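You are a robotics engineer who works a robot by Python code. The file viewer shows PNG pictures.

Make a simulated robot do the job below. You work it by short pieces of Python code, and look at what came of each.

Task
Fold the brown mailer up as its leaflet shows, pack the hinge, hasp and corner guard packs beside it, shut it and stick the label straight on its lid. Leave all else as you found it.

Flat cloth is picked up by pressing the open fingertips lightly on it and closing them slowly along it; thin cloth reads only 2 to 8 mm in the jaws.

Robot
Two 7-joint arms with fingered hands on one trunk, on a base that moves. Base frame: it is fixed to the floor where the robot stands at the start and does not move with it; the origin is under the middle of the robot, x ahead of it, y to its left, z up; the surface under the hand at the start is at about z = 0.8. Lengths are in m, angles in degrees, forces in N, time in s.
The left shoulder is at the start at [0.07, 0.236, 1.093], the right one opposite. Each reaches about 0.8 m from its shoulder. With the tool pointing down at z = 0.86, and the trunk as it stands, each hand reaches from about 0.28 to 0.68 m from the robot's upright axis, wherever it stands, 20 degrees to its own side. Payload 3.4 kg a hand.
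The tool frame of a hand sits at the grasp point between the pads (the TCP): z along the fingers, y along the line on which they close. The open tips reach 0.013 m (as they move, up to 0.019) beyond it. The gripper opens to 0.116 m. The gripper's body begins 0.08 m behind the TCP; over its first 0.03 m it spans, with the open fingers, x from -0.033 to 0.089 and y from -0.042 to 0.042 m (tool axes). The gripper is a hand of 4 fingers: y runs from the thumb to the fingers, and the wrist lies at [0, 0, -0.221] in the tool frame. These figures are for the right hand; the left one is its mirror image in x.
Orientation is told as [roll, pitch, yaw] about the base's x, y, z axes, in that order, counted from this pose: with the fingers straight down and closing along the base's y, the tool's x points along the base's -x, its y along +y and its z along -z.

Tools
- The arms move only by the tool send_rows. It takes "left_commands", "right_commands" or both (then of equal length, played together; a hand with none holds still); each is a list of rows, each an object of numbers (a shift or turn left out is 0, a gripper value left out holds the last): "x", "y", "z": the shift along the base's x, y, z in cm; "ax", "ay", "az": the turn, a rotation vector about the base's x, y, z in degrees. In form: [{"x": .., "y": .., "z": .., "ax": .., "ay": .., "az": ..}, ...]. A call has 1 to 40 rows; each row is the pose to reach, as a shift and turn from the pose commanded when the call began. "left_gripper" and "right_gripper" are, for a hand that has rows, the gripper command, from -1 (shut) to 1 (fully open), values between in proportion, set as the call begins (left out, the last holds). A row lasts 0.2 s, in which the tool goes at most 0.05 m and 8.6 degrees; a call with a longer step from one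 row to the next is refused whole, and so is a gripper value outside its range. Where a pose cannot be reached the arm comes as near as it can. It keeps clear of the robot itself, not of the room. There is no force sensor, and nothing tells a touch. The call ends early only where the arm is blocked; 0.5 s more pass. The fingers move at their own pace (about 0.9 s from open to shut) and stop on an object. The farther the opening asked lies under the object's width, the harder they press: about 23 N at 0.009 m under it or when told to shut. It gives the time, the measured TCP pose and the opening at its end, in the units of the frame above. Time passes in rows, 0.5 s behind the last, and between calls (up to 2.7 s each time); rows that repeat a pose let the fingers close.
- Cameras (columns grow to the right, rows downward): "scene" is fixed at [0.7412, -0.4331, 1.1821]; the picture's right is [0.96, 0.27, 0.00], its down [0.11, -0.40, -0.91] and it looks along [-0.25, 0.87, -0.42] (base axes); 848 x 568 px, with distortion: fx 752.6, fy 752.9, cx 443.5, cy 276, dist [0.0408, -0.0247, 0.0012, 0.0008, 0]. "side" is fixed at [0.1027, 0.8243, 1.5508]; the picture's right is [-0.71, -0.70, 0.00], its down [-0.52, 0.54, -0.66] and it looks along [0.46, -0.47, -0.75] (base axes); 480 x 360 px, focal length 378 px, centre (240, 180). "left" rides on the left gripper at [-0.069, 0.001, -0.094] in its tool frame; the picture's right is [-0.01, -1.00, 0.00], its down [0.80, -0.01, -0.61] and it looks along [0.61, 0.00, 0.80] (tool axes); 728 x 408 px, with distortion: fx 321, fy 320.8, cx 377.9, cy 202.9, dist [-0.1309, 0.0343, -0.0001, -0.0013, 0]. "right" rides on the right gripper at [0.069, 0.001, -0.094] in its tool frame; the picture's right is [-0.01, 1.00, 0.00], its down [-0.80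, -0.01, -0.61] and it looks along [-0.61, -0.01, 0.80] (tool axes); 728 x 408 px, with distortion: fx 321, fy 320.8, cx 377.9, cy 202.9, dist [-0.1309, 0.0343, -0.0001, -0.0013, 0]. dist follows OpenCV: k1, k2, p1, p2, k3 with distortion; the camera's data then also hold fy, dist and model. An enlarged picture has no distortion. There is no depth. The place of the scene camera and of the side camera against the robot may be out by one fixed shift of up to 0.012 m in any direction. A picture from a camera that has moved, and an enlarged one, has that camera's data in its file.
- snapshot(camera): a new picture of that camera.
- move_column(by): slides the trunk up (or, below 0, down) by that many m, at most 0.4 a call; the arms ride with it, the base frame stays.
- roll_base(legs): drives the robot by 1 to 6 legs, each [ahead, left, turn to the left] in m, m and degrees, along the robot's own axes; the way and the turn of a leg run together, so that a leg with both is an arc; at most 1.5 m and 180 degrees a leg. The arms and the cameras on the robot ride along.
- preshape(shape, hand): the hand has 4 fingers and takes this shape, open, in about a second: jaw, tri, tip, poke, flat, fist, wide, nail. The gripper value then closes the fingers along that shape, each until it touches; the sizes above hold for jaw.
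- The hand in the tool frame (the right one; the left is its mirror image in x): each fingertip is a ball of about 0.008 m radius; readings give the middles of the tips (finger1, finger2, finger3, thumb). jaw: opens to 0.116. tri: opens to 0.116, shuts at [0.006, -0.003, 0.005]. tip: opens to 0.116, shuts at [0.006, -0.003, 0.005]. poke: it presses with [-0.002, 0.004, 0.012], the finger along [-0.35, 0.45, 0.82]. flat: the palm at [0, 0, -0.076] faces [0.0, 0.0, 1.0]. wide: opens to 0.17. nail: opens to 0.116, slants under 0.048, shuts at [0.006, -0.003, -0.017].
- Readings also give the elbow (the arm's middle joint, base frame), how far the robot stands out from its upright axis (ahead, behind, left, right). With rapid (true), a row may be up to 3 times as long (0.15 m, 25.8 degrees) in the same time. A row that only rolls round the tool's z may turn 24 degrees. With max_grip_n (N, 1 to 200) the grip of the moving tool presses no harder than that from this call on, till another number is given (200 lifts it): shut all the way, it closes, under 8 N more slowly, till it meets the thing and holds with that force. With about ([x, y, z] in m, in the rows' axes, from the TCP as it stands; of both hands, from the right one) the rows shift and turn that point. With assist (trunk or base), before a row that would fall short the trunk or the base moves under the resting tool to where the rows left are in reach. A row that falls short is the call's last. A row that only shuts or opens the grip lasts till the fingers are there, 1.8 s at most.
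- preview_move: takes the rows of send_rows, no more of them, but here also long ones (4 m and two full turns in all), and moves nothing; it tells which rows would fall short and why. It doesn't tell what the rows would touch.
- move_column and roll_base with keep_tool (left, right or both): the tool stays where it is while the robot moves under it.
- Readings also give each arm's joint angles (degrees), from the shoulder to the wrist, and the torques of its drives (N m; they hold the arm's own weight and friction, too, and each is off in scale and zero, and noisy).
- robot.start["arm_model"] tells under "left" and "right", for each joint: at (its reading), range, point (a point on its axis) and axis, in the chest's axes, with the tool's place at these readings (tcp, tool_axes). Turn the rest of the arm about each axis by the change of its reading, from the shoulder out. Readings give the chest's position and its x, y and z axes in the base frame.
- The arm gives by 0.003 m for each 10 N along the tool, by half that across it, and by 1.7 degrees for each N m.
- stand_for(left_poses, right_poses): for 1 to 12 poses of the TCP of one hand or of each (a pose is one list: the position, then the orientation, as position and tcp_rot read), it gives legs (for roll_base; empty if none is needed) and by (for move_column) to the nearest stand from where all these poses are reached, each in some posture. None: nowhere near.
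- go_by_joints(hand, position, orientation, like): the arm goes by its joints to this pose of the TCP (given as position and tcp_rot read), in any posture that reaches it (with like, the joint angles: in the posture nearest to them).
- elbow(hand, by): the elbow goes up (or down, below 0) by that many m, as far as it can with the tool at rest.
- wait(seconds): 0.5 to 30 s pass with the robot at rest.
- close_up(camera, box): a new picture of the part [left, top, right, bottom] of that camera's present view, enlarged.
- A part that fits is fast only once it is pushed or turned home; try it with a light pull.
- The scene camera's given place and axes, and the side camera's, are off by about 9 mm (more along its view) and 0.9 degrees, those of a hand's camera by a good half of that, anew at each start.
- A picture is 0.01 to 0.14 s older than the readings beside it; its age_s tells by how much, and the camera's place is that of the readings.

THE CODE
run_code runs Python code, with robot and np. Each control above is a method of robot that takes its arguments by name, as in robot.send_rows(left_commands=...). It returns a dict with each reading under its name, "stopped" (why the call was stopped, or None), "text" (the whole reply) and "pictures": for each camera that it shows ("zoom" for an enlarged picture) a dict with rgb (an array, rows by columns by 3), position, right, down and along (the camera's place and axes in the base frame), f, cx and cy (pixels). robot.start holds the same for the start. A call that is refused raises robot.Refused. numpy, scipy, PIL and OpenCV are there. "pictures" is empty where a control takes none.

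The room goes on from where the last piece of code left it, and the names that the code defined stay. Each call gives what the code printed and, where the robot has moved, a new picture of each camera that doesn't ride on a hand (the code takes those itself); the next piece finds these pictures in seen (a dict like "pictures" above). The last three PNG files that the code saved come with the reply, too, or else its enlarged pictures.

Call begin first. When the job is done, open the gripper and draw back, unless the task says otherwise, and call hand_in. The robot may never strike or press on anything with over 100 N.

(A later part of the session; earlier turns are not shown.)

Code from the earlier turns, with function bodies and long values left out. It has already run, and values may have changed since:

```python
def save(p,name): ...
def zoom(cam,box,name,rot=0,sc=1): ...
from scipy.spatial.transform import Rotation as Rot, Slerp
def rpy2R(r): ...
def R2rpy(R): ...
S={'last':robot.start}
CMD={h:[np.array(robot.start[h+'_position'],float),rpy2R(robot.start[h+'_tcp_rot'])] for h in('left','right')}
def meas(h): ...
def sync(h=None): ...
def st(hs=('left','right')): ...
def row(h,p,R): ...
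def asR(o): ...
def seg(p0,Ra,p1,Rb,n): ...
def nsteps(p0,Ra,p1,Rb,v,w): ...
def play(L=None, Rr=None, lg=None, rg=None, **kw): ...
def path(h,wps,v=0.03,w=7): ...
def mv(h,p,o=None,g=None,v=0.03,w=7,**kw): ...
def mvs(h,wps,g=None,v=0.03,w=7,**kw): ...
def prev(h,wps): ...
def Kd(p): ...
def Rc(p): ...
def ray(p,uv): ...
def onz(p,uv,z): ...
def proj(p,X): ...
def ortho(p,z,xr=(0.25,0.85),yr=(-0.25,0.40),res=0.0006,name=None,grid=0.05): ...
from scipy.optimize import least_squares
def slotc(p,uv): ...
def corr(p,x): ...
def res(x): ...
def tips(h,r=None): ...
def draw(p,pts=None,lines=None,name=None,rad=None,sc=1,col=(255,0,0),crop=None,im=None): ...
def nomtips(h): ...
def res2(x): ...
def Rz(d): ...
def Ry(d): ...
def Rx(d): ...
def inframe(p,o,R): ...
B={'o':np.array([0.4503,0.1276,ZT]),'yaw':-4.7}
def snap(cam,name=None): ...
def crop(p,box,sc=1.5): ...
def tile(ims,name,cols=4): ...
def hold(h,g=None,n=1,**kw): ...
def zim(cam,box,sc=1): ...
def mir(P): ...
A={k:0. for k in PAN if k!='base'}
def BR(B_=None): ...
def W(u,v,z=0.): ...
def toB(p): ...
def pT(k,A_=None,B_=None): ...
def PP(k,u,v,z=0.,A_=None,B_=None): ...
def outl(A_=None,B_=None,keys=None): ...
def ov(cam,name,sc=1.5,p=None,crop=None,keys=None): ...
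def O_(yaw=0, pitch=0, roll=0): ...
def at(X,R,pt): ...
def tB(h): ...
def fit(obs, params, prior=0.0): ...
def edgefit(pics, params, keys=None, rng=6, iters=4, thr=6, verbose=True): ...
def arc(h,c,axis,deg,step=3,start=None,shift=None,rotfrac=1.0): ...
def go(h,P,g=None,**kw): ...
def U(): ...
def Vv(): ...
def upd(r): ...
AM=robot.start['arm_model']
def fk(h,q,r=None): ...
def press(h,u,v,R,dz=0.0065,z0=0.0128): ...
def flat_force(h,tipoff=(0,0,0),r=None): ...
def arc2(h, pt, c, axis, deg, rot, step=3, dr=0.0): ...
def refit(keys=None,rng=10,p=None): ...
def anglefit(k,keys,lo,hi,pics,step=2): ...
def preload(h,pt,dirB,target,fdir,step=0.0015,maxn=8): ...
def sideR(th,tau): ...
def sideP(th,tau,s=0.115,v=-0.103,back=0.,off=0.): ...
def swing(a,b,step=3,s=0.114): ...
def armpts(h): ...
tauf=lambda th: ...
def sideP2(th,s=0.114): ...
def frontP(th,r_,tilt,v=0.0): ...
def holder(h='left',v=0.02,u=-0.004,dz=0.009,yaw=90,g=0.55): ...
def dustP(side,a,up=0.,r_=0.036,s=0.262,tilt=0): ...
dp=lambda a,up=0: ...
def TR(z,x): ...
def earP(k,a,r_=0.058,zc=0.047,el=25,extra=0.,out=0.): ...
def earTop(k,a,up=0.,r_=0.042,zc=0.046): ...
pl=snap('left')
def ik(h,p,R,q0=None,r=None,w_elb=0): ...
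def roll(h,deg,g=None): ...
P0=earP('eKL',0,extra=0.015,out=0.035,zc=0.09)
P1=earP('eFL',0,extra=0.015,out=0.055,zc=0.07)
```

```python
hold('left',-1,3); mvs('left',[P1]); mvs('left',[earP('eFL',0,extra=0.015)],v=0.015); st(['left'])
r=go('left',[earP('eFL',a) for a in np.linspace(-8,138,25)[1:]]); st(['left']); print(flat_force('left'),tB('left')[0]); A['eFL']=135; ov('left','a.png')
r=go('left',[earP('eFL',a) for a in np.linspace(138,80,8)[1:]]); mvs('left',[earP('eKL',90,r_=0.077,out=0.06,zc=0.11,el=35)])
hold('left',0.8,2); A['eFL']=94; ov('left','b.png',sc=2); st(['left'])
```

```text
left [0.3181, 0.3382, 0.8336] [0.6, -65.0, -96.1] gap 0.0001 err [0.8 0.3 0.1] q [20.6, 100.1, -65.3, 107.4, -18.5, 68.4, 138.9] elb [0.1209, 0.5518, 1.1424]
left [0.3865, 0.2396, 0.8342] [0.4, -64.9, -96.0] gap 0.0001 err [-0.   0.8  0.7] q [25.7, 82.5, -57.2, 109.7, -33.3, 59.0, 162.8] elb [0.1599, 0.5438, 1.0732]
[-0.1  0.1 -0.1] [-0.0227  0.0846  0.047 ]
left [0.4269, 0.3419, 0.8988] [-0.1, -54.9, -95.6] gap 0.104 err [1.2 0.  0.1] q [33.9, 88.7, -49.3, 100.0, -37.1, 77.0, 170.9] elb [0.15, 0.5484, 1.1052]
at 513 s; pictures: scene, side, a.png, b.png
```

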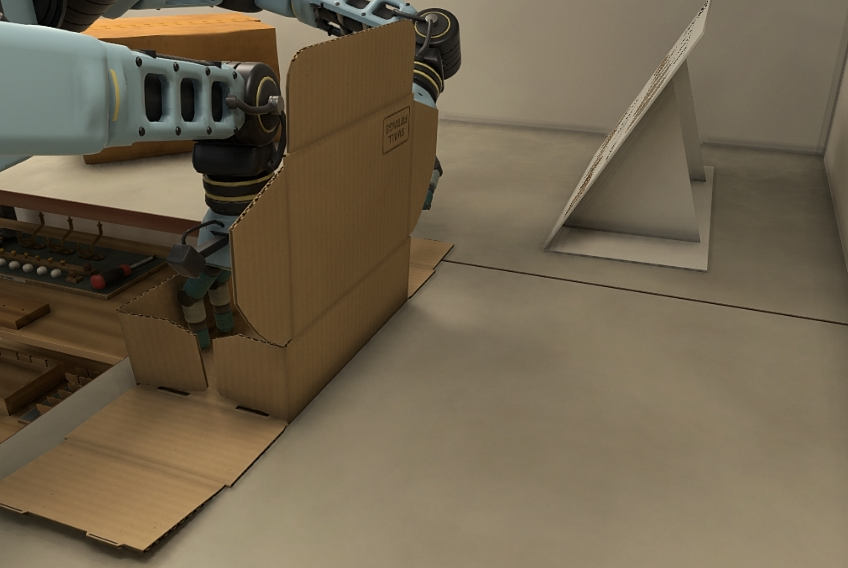

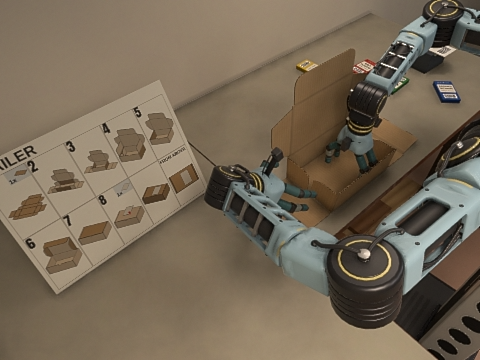

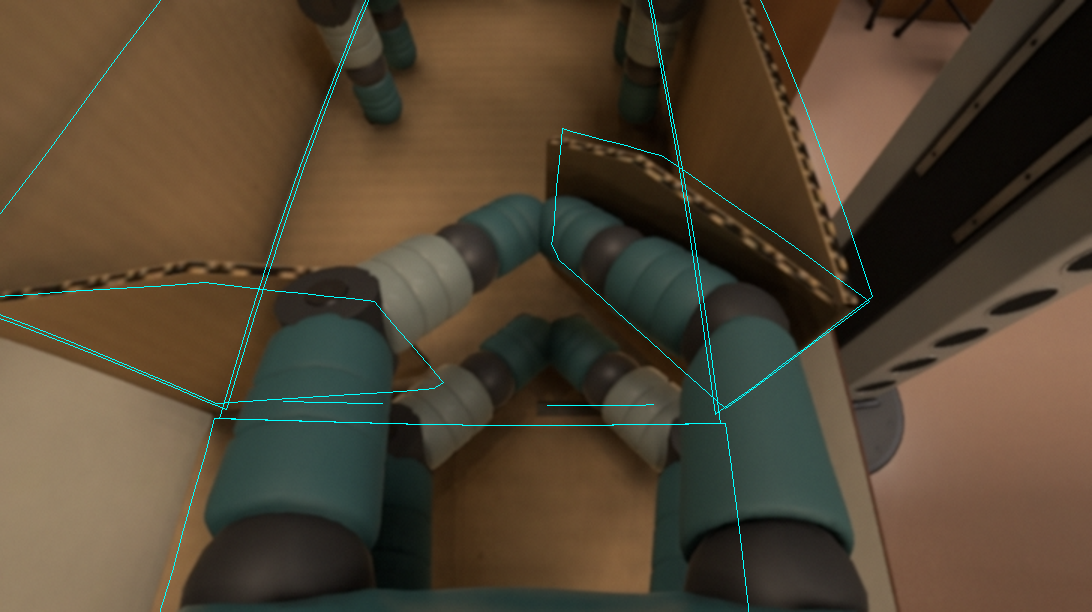

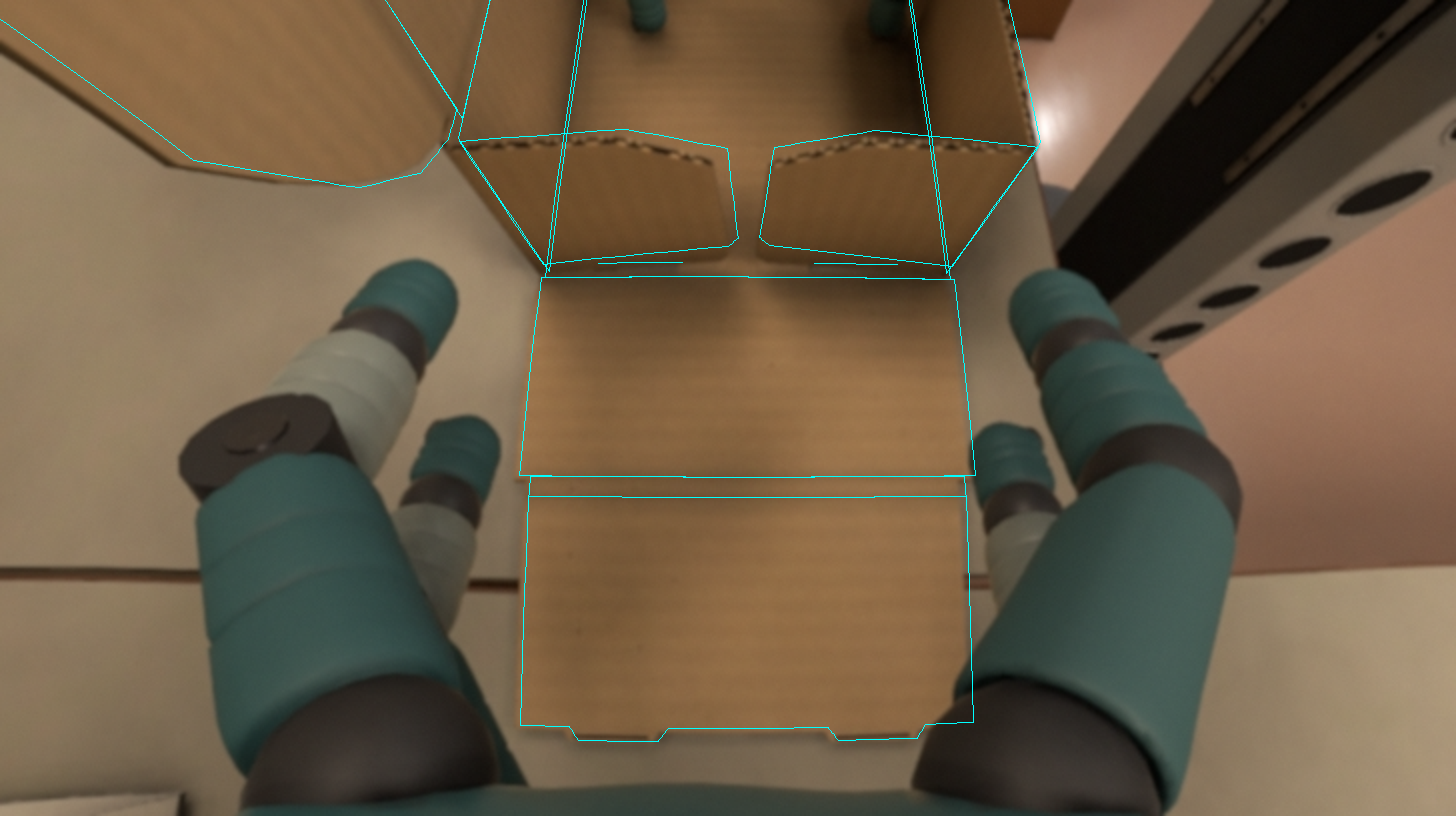

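```python
A.update(eKL=92,eFL=92,K=86,F=87.5); B['o'][:2]+=[0.001,0.001]
mv('right',CMD['right'][0]+[0,0,-0.003],v=0.003)
Rn=O_(180,0,-12); ptn=np.array([0,-0.022,-0.018])
mvs('left',[(W(-0.02,0.27,0.14),O_(225,0,-30)),(at(W(0,0.295,0.07),Rn,ptn),Rn)])
upd(robot.preshape(shape='nail',hand='left'))
mv('left',at(W(0,0.293,0.02),Rn,ptn),g=-0.5); hold('left',None,2)
mv('left',at(W(0,0.293,0.003),Rn,ptn),v=0.006); print(tB('left'),flat_force('left',ptn)); st()
mv('left',at(W(0,0.283,0.003),Rn,ptn),v=0.004)
print(preload('left',ptn,(0,-1,0),9,(0,-1,0)),tB('left'))
zim('left',(220,40,560,290),1.5).save('a.png')
```

```text
[[-0.0201  0.25    0.0159]
 [ 0.0181  0.2498  0.0158]
 [ 0.0181  0.2955  0.0087]
 [-0.0182  0.2945  0.0074]] [-0.6 -1.2  0.1]
left [0.4319, 0.4098, 0.7966] [11.6, 0.3, 174.4] gap 0.0294 err [-0.4  1.6  4.6] q [31.1, 85.5, -48.1, 110.4, -88.3, 71.9, 105.6] elb [0.1564, 0.548, 1.091]
right [0.3955, 0.1166, 0.815] [0.0, 0.0, 85.0] gap 0.0895 err [-2.1 -0.9 12.2] q [89.6, 2.8, -104.0, 97.7, 87.7, -76.1, -79.7] elb [0.394, -0.181, 1.1101]
[ 1.7 -9.2  0.8] [[-0.0196  0.2349  0.0163]
 [ 0.0186  0.2347  0.0161]
 [ 0.0188  0.2816  0.0072]
 [-0.0175  0.2795  0.0073]]
at 524 s; pictures: scene, side, a.png
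```

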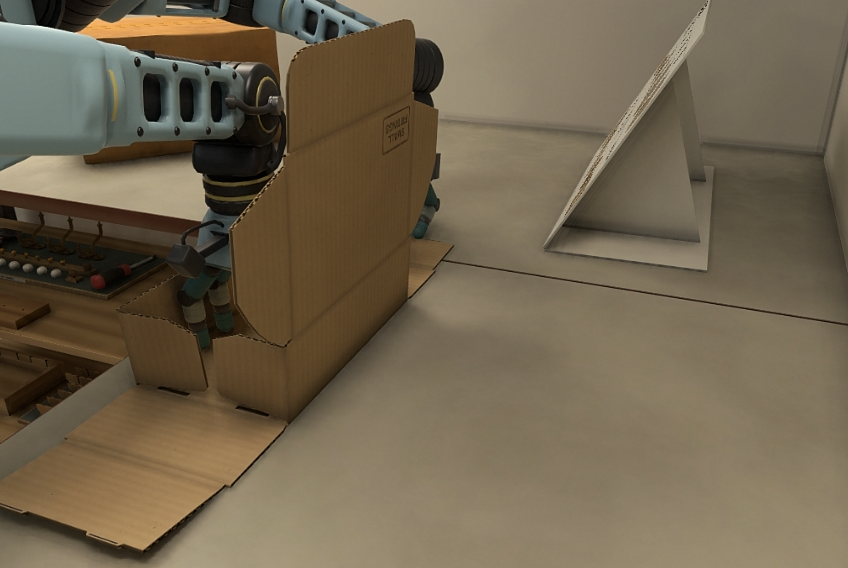

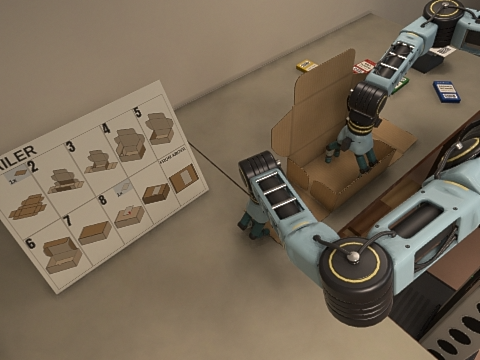

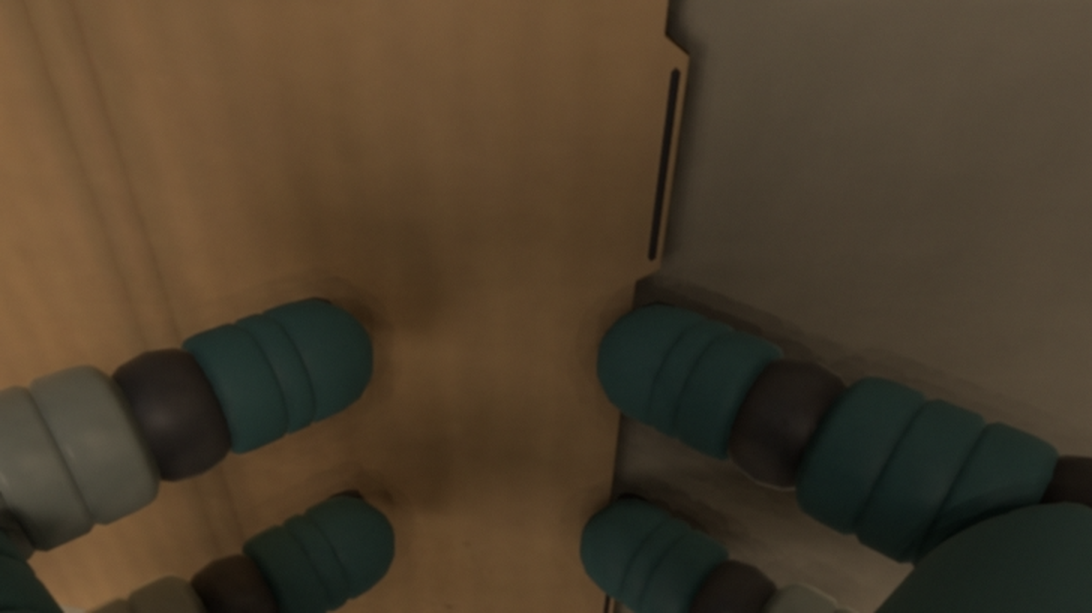

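```python
def nail_lift(h,pt,c,sg,total,rot,n,lo=7,hi=12,a0=0):
    # sg=+1 left side, -1 right side; hinge along u
    ang=a0
    for i in range(n):
        go(h,arc2(h,pt,c,U(),sg*total/n,sg*rot/n,step=2.5)); ang+=total/n
        rad=np.array([0,-sg*np.cos(np.radians(ang)),-np.sin(np.radians(ang))])
        lat=(CMD[h][1][:,1]@Rz(B['yaw'])); k=abs(lat@rad)
        for j in range(3):
            P=abs(flat_force(h,pt)@lat)/k
            if P<2.5: print('lost',ang); return False
            if P<lo: mv(h,CMD[h][0]+Rz(B['yaw'])@rad*0.0012,v=0.003)
            elif P>hi: mv(h,CMD[h][0]-Rz(B['yaw'])@rad*min(0.002,(P-hi+2)*0.0003),v=0.003)
            else: break
        print(round(ang),round(P,1),tB(h)[2])
    return True
nail_lift('left',ptn,W(0,0.2005,-0.001),1,75,38,9)
snap('left','a.png')
```

```text
lost 8.333333333333334
at 528 s; pictures: scene, side, a.png
```

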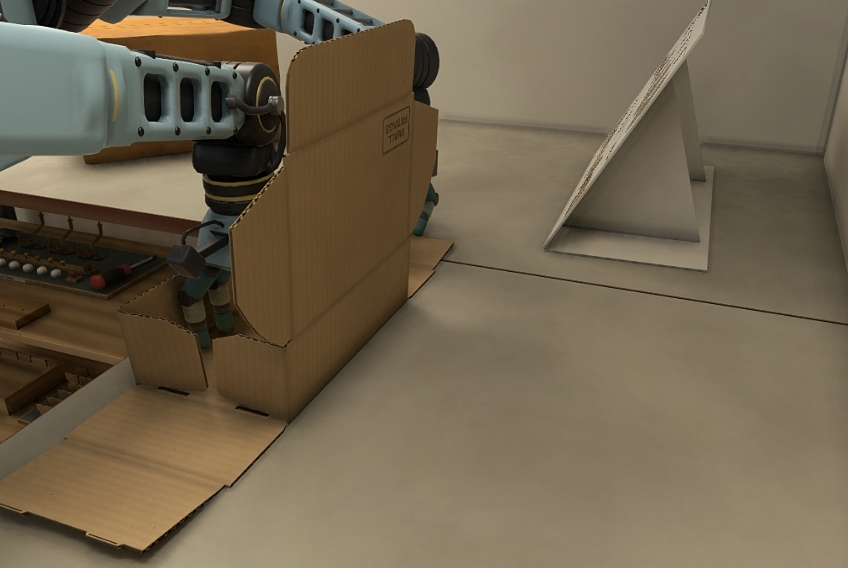

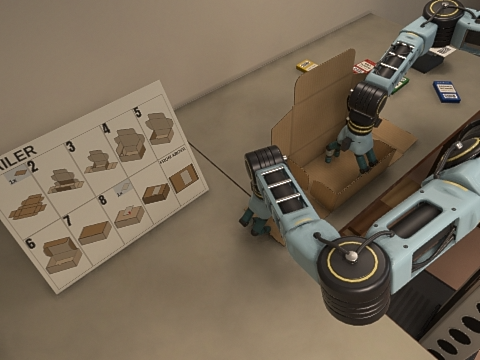

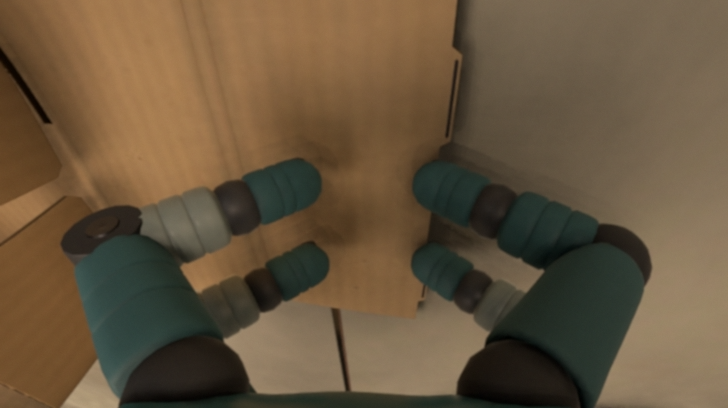

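```python
print(flat_force('left',ptn),tB('left'))
print(preload('left',ptn,(0,-1,-0.1),8,(0,-1,0),step=0.001,maxn=6),tB('left'))
nail_lift('left',ptn,W(0,0.2005,-0.001),1,66,34,9,a0=8)
snap('left','a.png')
```

```text
[ 0.5 -1.9  0. ] [[-0.0187  0.2338  0.0189]
 [ 0.0196  0.2323  0.0199]
 [ 0.0193  0.2794  0.0126]
 [-0.0194  0.2775  0.0143]]
[-2.4 -9.2  0.2] [[-0.0182  0.2317  0.0207]
 [ 0.0196  0.2323  0.0199]
 [ 0.0189  0.2794  0.0137]
 [-0.0183  0.2774  0.014 ]]
15 12.8 [0.0187 0.2772 0.0232]
23 9.4 [0.0184 0.274  0.0331]
30 9.7 [0.0196 0.2726 0.0422]
37 9.6 [0.0197 0.2657 0.0512]
lost 44.666666666666664
at 539 s; pictures: scene, side, a.png
```

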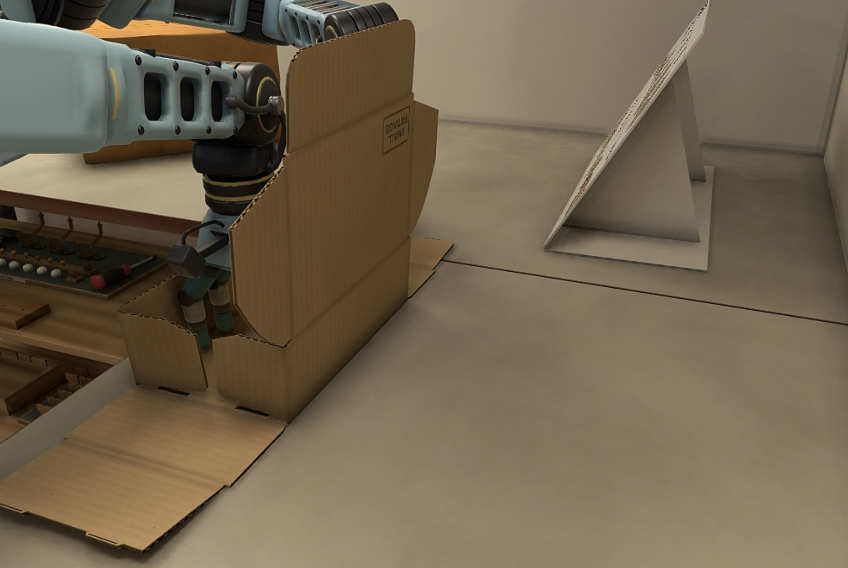

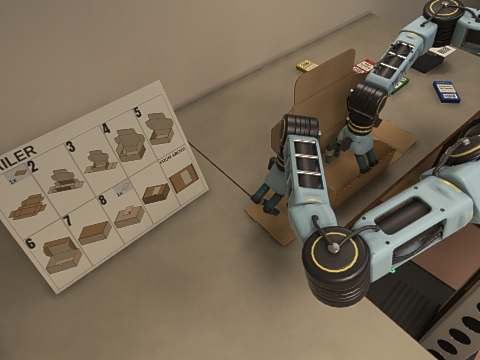

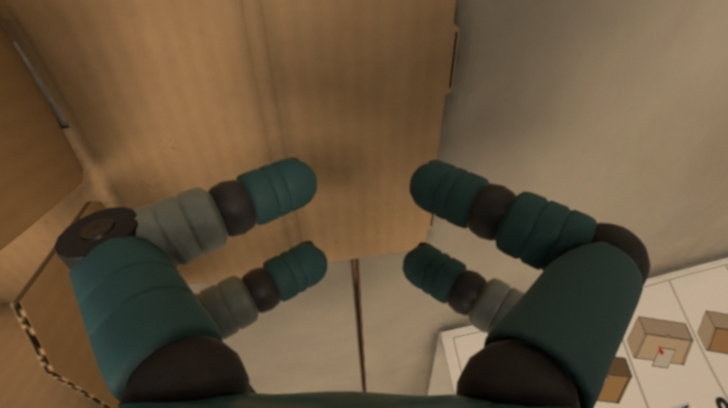

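```python
mvs('left',[(at(W(0,0.297,0.05),Rn,ptn),Rn)]); mv('left',at(W(0,0.293,0.02),Rn,ptn),v=0.015)
pl=snap('left'); edgefit([pl],['iL'],keys=['iL'],rng=10); ov('left','a.png',p=pl)
```

```text
edgefit {'iL': 1.4171} 9 med 3.07
at 542 s; pictures: scene, side, a.png
```

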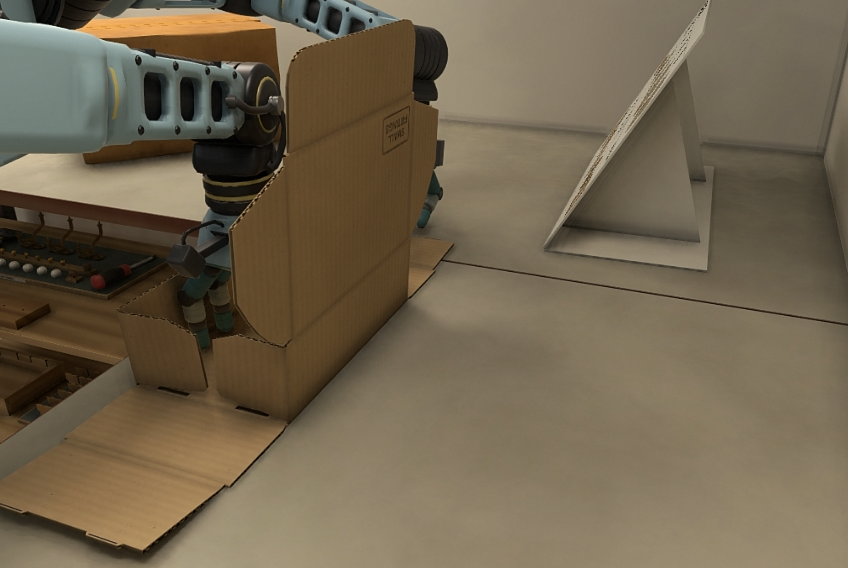

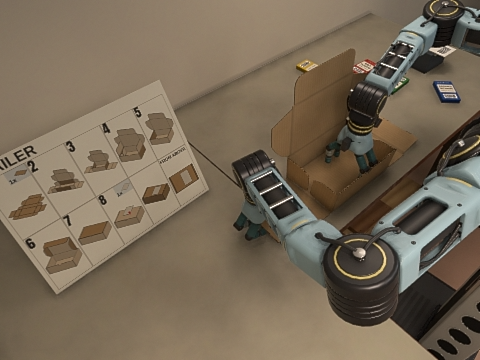

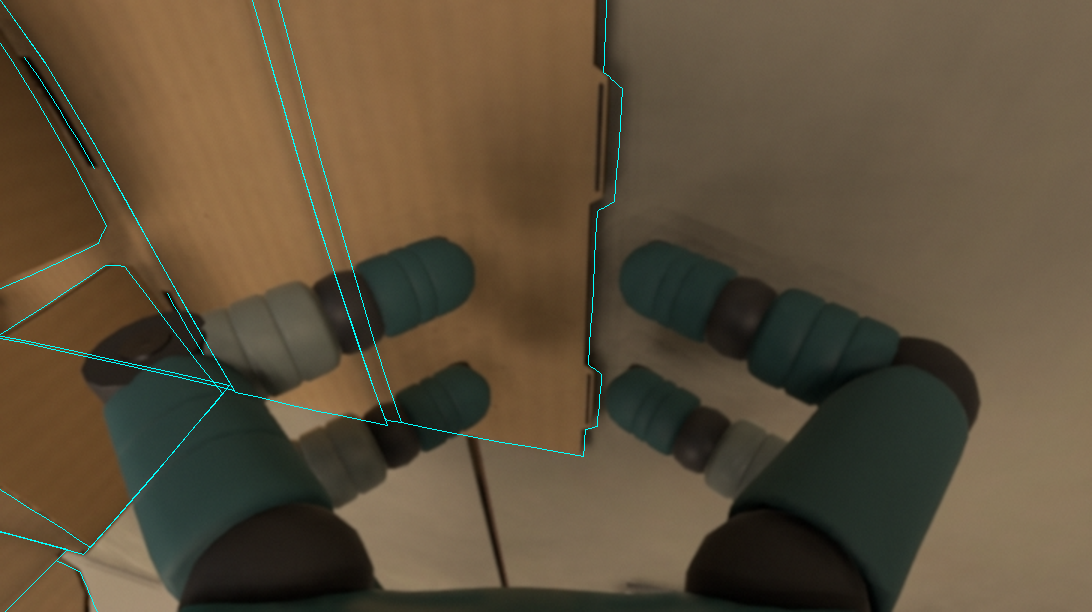

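```python
mv('left',at(W(0,0.290,0.006),Rn,ptn),v=0.006); mv('left',at(W(0,0.280,0.006),Rn,ptn),v=0.004)
print(preload('left',ptn,(0,-1,0),12,(0,-1,0),step=0.0012),tB('left'))
ok=nail_lift('left',ptn,W(0,0.2005,-0.001),1,62,52,10,lo=11.5,hi=17)
snap('left','a.png'); st()
```

```text
[ -0.9 -13.    1.2] [[-0.0174  0.2353  0.0166]
 [ 0.0204  0.2356  0.0159]
 [ 0.0204  0.2813  0.0072]
 [-0.0175  0.2815  0.0071]]
6 15.6 [0.0198 0.28   0.0128]
12 16.0 [0.0192 0.2783 0.023 ]
19 15.6 [0.0193 0.2749 0.032 ]
25 14.4 [0.019  0.2721 0.0379]
31 14.4 [0.0201 0.2668 0.0452]
37 16.9 [0.0197 0.2632 0.0526]
43 16.8 [0.0192 0.2551 0.0594]
50 16.1 [0.0202 0.2482 0.0642]
56 15.2 [0.0201 0.2407 0.0693]
62 15.5 [0.0193 0.2329 0.0736]
left [0.429, 0.3675, 0.8481] [-40.2, 0.0, 174.5] gap 0.0286 err [0.7 1.6 3.6] q [79.4, 57.5, -98.7, 125.4, -123.1, 115.3, 151.9] elb [0.291, 0.4905, 1.0805]
right [0.3956, 0.1164, 0.8149] [-0.1, 0.2, 85.3] gap 0.0901 err [-2.  -1.1 12.1] q [89.8, 2.8, -103.9, 97.9, 87.8, -76.3, -79.7] elb [0.3957, -0.1801, 1.1086]
at 559 s; pictures: scene, side, a.png
```

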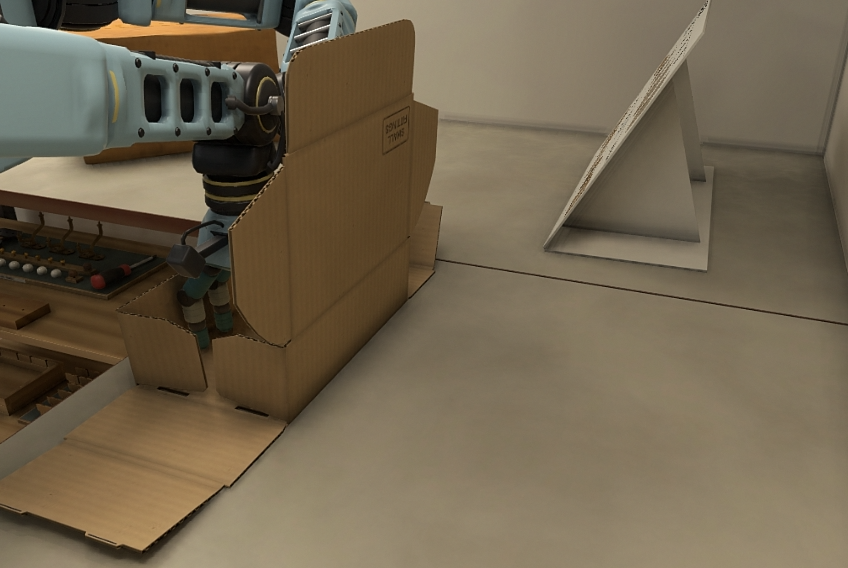

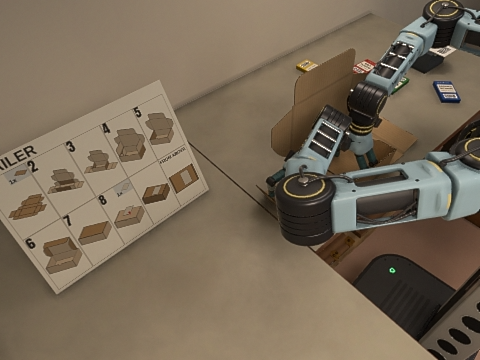

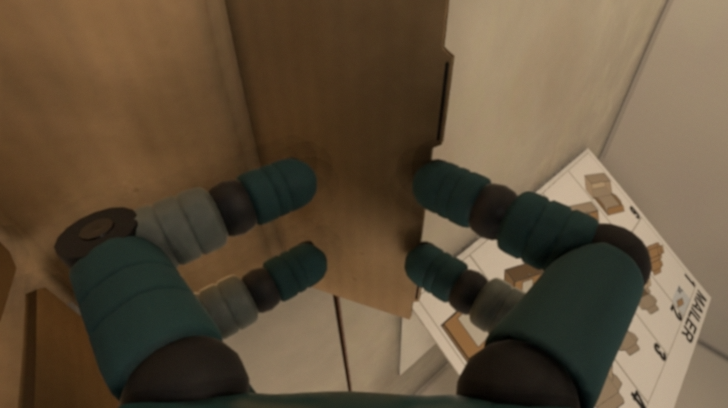

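```python
mv('left',CMD['left'][0]+Rz(B['yaw'])@np.array([0,0.47,0.88])*0.022,v=0.006)
Rh=O_(180,0,-28); pth=np.array([0,-0.028,-0.014])
mvs('left',[(at(W(0,0.30,0.10),Rn,ptn),Rn),(at(W(0,0.31,0.05),Rh,pth),Rh)],g=-0.2)
mv('right',CMD['right'][0]+[0,0,0.004],v=0.003)
mv('left',at(W(0,0.30,0.010),Rh,pth),v=0.012)
A['iL']=16; pl=snap('left'); p=snap('scene'); print(anglefit('iL',['iL'],5,35,[pl,p],1)); ov('left','a.png',p=pl)
```

```text
27.0
at 565 s; pictures: scene, side, a.png
```

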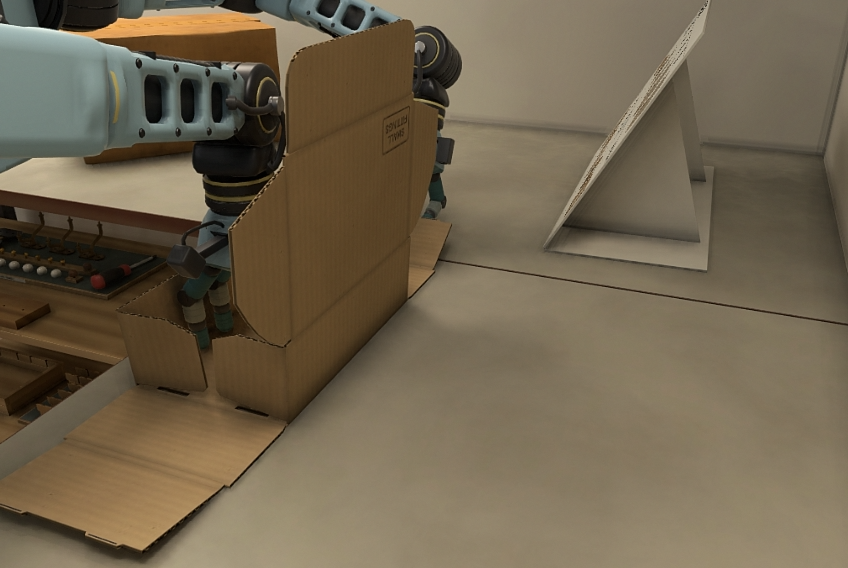

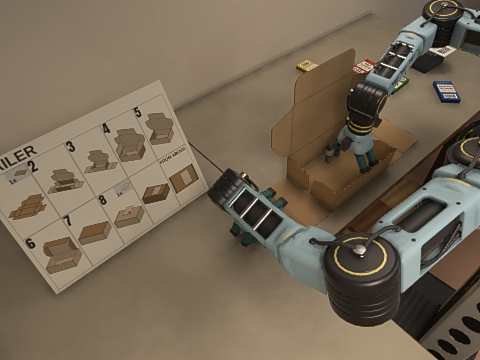

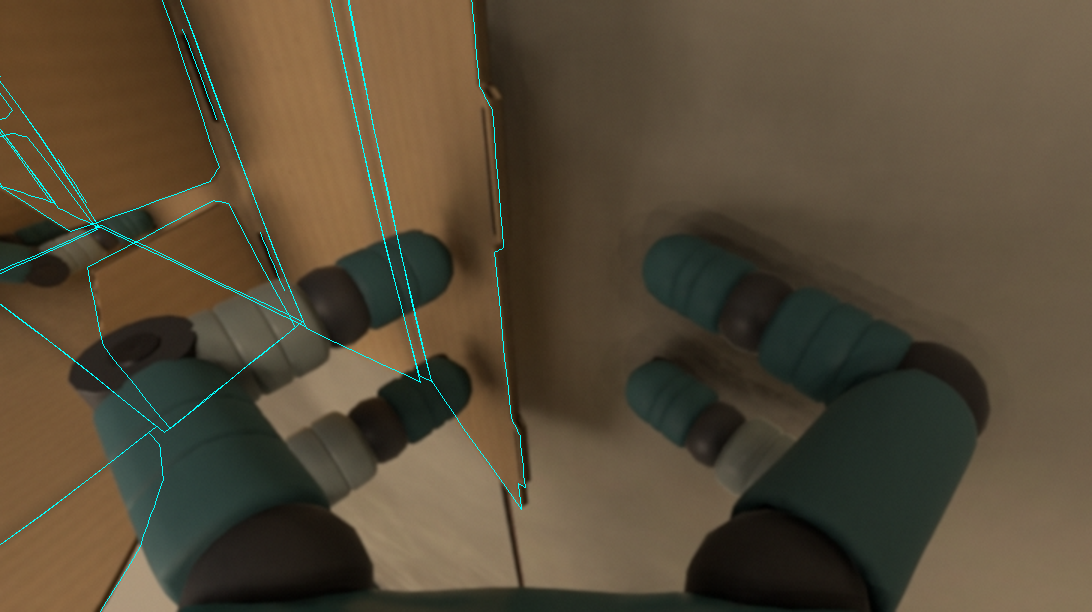

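```python
def wallpts(o,phi,d=0.05,a=0.045,off=0.0095):
    # (w,z) of a fingertip centre on the inner flap (U) and on the outer wall (L)
    e=lambda t: np.array([np.cos(np.radians(t)),np.sin(np.radians(t))])
    O=np.array([0.121,-0.0015]); top=O+0.076*e(o); h2=top+0.007*e(o+phi/2)
    return h2+d*e(o+phi)+off*e(o+phi-90), O+a*e(o)+off*e(o-90)
def hookP(sg,o,phi,tilt,d=0.05,u=0.):
    Uu,_=wallpts(o,phi,d); R=O_(180,0,-tilt) if sg>0 else O_(0,0,tilt)
    return (at(W(u,sg*Uu[0],max(Uu[1],0.009)),R,pth),R)
def sched(keys,n):
    K=np.array(keys,float); t=np.linspace(0,len(K)-1,n*(len(K)-1)+1)[1:]
    return np.array([np.interp(t,np.arange(len(K)),K[:,j]) for j in range(K.shape[1])]).T
def setwall(sd,o,phi): A['o'+sd]=o; A['s'+sd]=phi/2; A['i'+sd]=phi/2
mvs('left',[hookP(1,0,27,28)],v=0.008)
ims=[]
for k0,k1 in (((0,27,28),(25,48,28)),((25,48,28),(60,54,28)),((60,54,28),(88,58,24))):
    r=go('left',[hookP(1,*x) for x in sched([k0,k1],8)]); print(flat_force('left',pth),tB('left')[2])
    setwall('L',k1[0],k1[1]); ims.append(draw(snap('left'),lines=outl(keys=['oL','iL','eKL','eFL']),col=(0,255,255)))
ims.append(zim('side',(220,100,400,250),1.1))
tile(ims,'a.png',2)
```

```text
[-0.4 -1.   0.4] [0.0205 0.2188 0.081 ]
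[-0.1 -0.7  0.3] [0.0176 0.1462 0.1228]
[-0.2 -1.3  0.4] [0.0198 0.0893 0.1203]
at 574 s; pictures: scene, side, a.png
```

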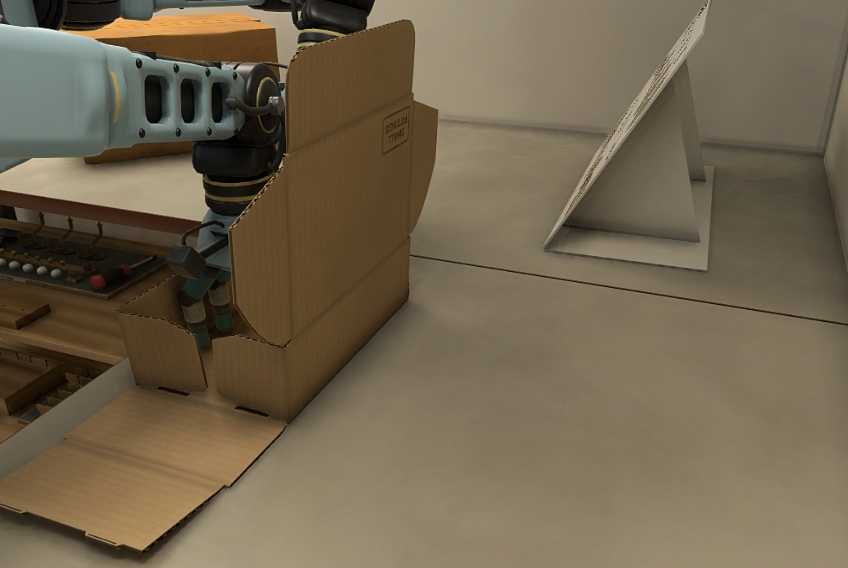

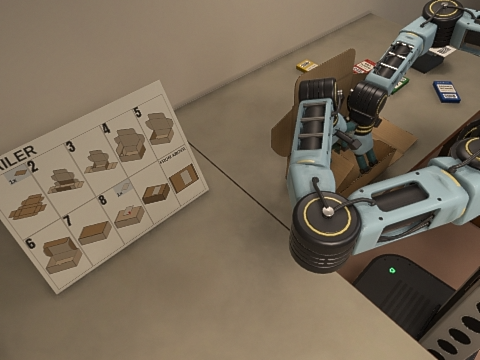

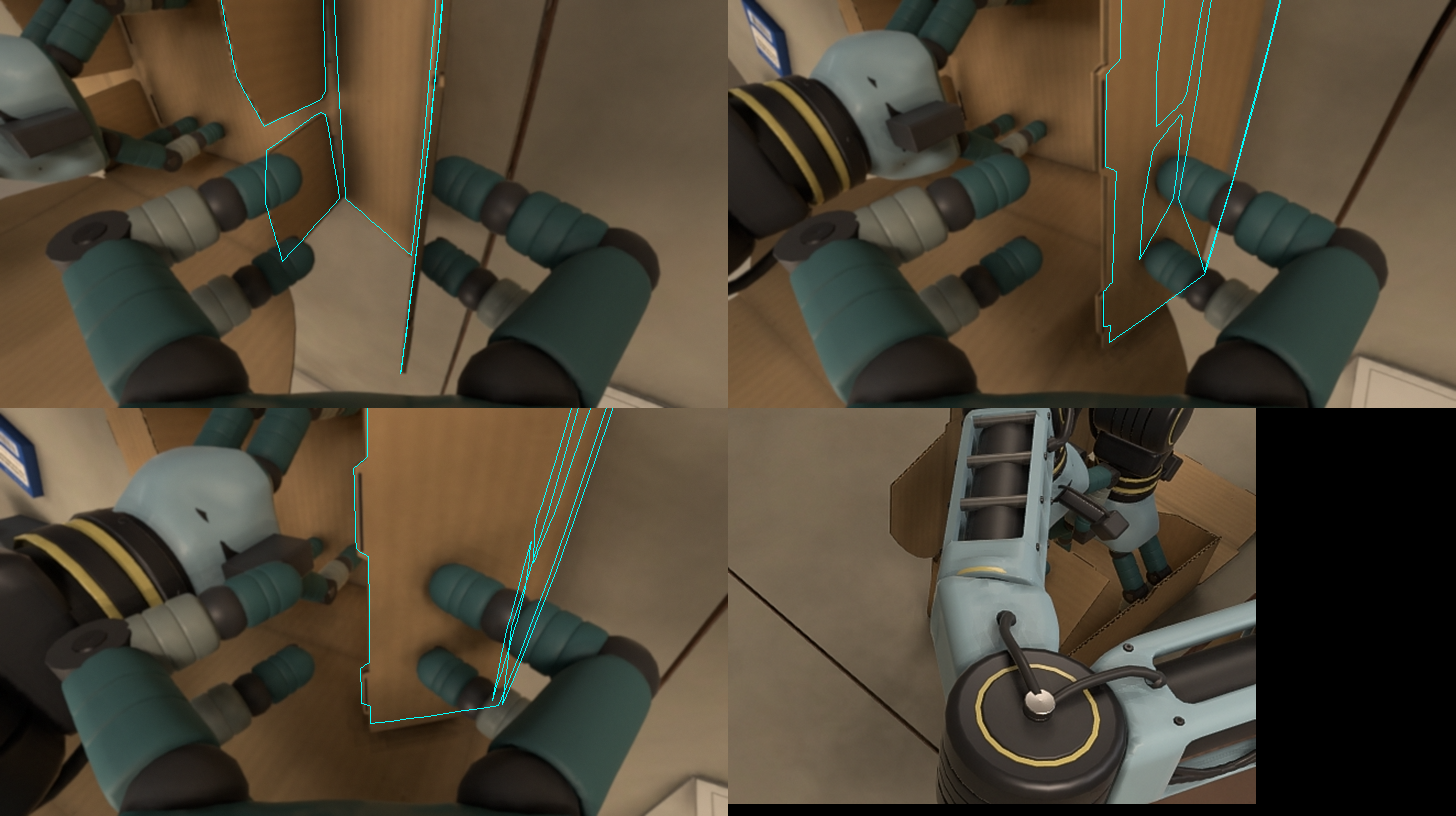

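```python
r=go('left',[hookP(1,*x) for x in sched([(88,58,24),(65,42,28),(48,25,28)],6)])
mv('left',CMD['left'][0]+np.array([0,0,0.07]),v=0.015); mv('left',CMD['left'][0]+Vv()*0.1+[0,0,-0.02])
upd(robot.preshape(shape='jaw',hand='left'))
def straddle(sg,Uu,Ll,u=0.):
    d=Uu-Ll; L=np.linalg.norm(d); tilt=np.degrees(np.arctan2(d[1],-d[0])); m=(Uu+Ll)/2
    R=O_(180,0,-tilt) if sg>0 else O_(0,0,tilt)
    return (at(W(u,sg*m[0],m[1]),R,[0,0,0.005]),R), float(np.clip((L-0.016)/0.058-1,-1,1)), tilt
UA,LA=wallpts(89,60); (PA,gA,tA)=straddle(1,UA,LA); print(UA,LA,gA,tA)
mvs('left',[(PA[0]+Vv()*0.14+[0,0,0.02],PA[1])],g=gA); st(['left'])
pl=snap('left'); p=snap('scene'); setwall('L',57,30)
edgefit([pl,p],['oL','iL'],keys=['oL','iL'],rng=12); ov('left','a.png',p=pl); ov('scene','b.png',p=p,keys=['oL','iL'])
```

```text
[0.081  0.1145] [0.1313 0.0433] 0.22702218781323635 54.74314298720258
left [0.4313, 0.3953, 0.9056] [54.8, 0.4, 174.4] gap 0.0685 err [0.6 4.6 1.8] q [67.4, 88.7, -81.5, 89.6, -35.7, 85.4, 75.4] elb [0.1535, 0.5468, 1.1082]
edgefit {'oL': 60.8005, 'iL': -3.7196} 5 med 0.17
at 582 s; pictures: scene, side, a.png, b.png
```

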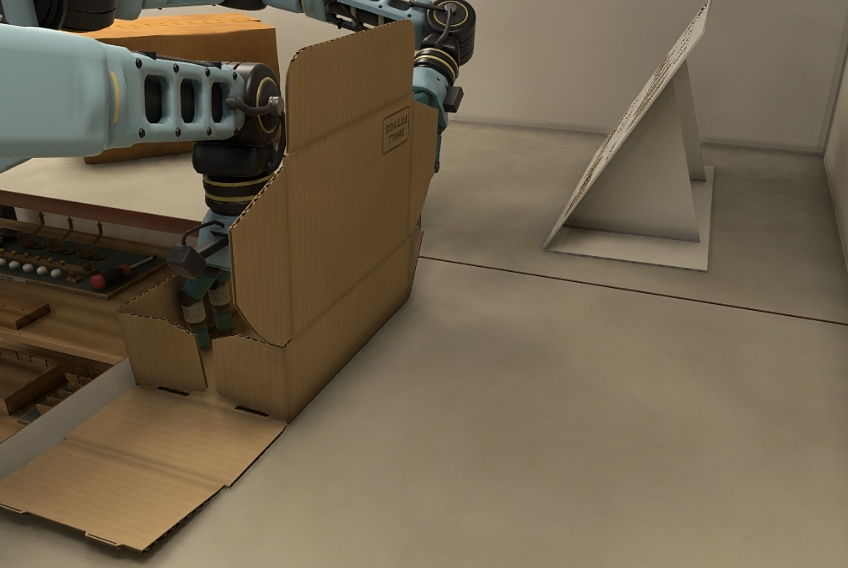

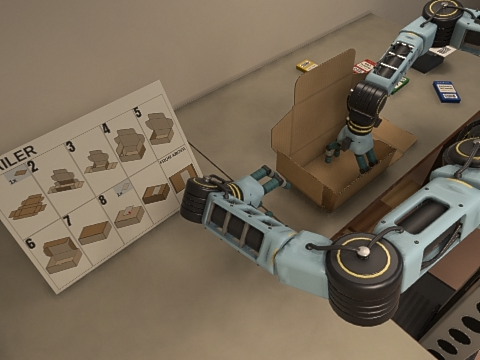

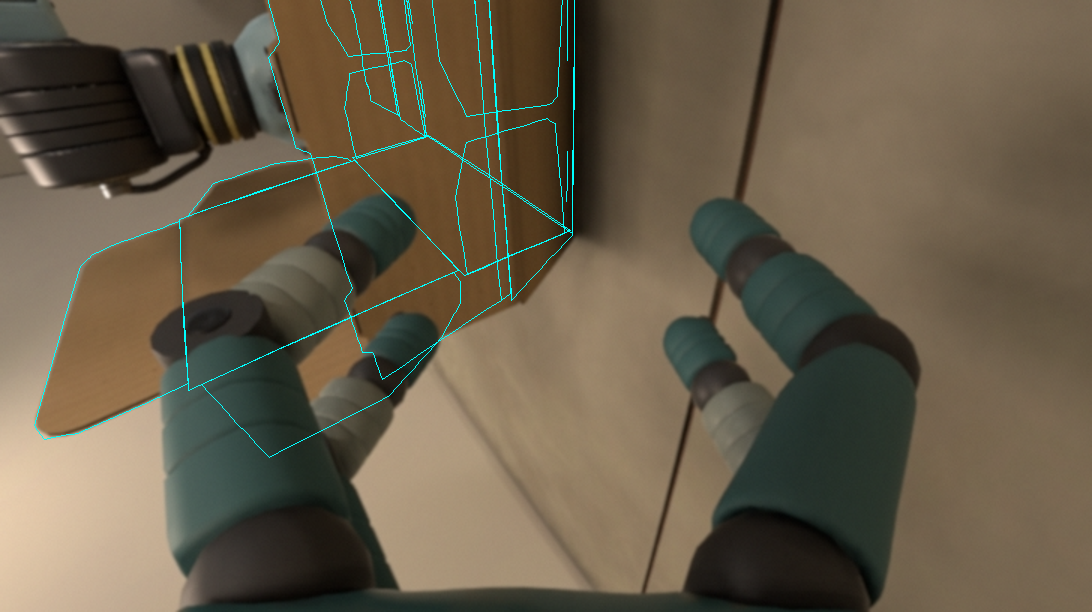

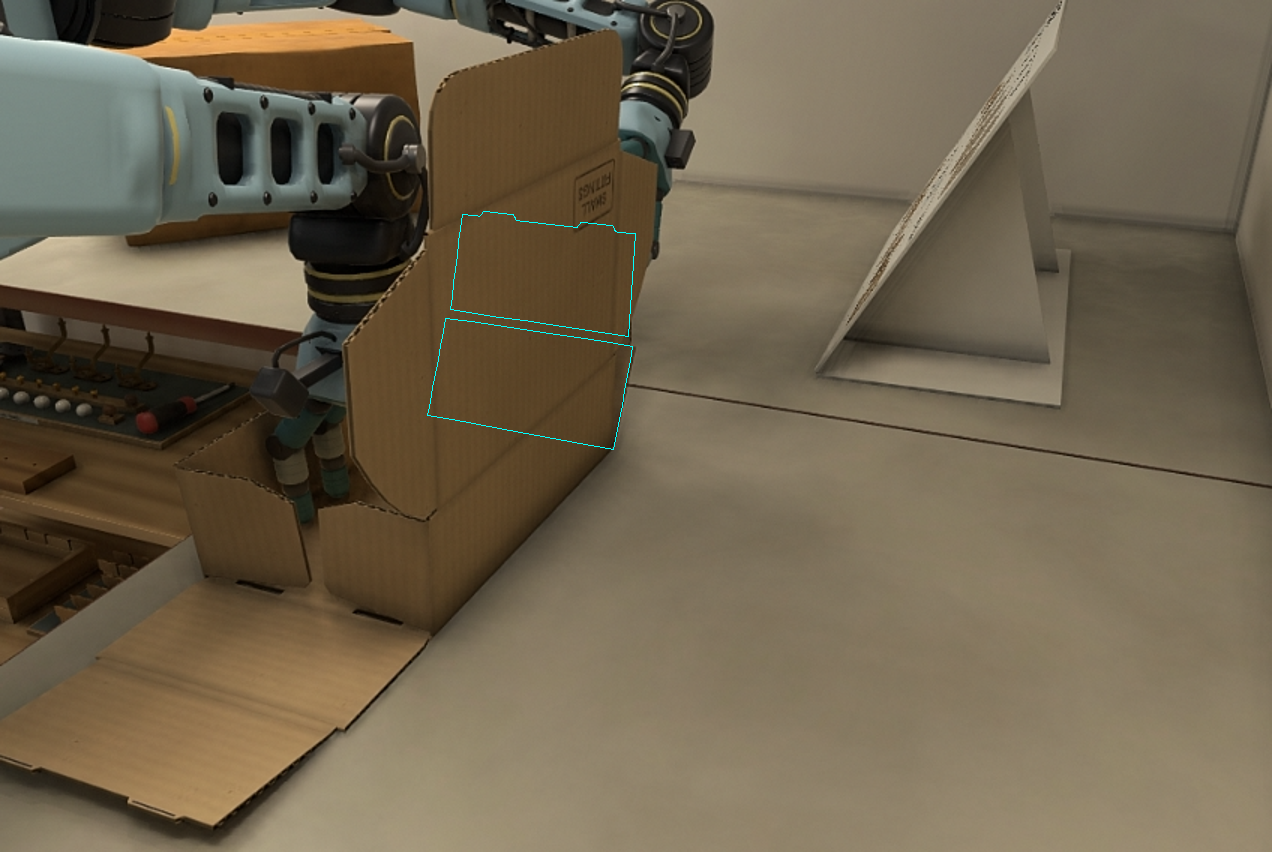

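```python
mvs('left',[(PA[0]+Vv()*0.125+[0,0,0.002],PA[1]),(PA[0]+Vv()*0.05+[0,0,0.008],PA[1]),PA],v=0.012)
def rollwall(h,sg,states,sd):
    for (o,phi,d,a) in states:
        P,g,t=straddle(sg,*wallpts(o,phi,d,a)); r=mvs(h,[P],g=g,v=0.006,w=4); setwall(sd,o,phi)
        print(phi,'g',round(g,2),'tilt',round(t),'gap',r[h+'_finger_gap'],np.round(tB(h)[[0,3]][:,1:].ravel(),4),flat_force(h),'err',np.round(toB(r[h+'_position'])-toB(CMD[h][0]),4))
def vw(h,sd): return draw(snap(h),lines=outl(keys=['o'+sd,'i'+sd,'eK'+sd,'eF'+sd,'base']),col=(0,255,255))
setwall('L',89,60); ims=[vw('left','L'),vw('right','L')]
rollwall('left',1,[(89,70,.05,.045),(89,80,.05,.045),(89,90,.05,.045),(89,100,.05,.045)],'L')
ims+=[vw('left','L'),vw('right','L')]; tile(ims,'a.png',2); st()
```

```text
70 g 0.19 tilt 49 gap 0.0698 [0.0788 0.1078 0.1348 0.0428] [ 0.2  0.5 -0.6] err [ 0.0004  0.0037 -0.    ]
80 g 0.14 tilt 42 gap 0.0661 [0.0773 0.1019 0.1363 0.0444] [ 0.2  0.6 -0.5] err [0.0017 0.0057 0.0017]
90 g 0.08 tilt 36 gap 0.0652 [0.0713 0.0919 0.1355 0.0434] [ 0.5  0.8 -0.6] err [0.0004 0.0036 0.0019]
100 g 0.02 tilt 30 gap 0.0596 [0.0703 0.0832 0.1358 0.0441] [-0.2  1.7 -1. ] err [0.0014 0.0041 0.0014]
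left [0.4185, 0.2463, 0.8697] [29.9, 0.2, 174.3] gap 0.0596 err [1.8 3.9 1.4] q [69.4, 80.4, -78.9, 124.2, -72.9, 66.9, 121.6] elb [0.1878, 0.5444, 1.0976]
right [0.3958, 0.1165, 0.8149] [0.0, -0.1, 85.2] gap 0.0896 err [-1.8 -1.   8.1] q [89.7, 3.0, -103.9, 98.1, 87.7, -76.2, -79.6] elb [0.3942, -0.1791, 1.1097]
at 590 s; pictures: scene, side, a.png
```

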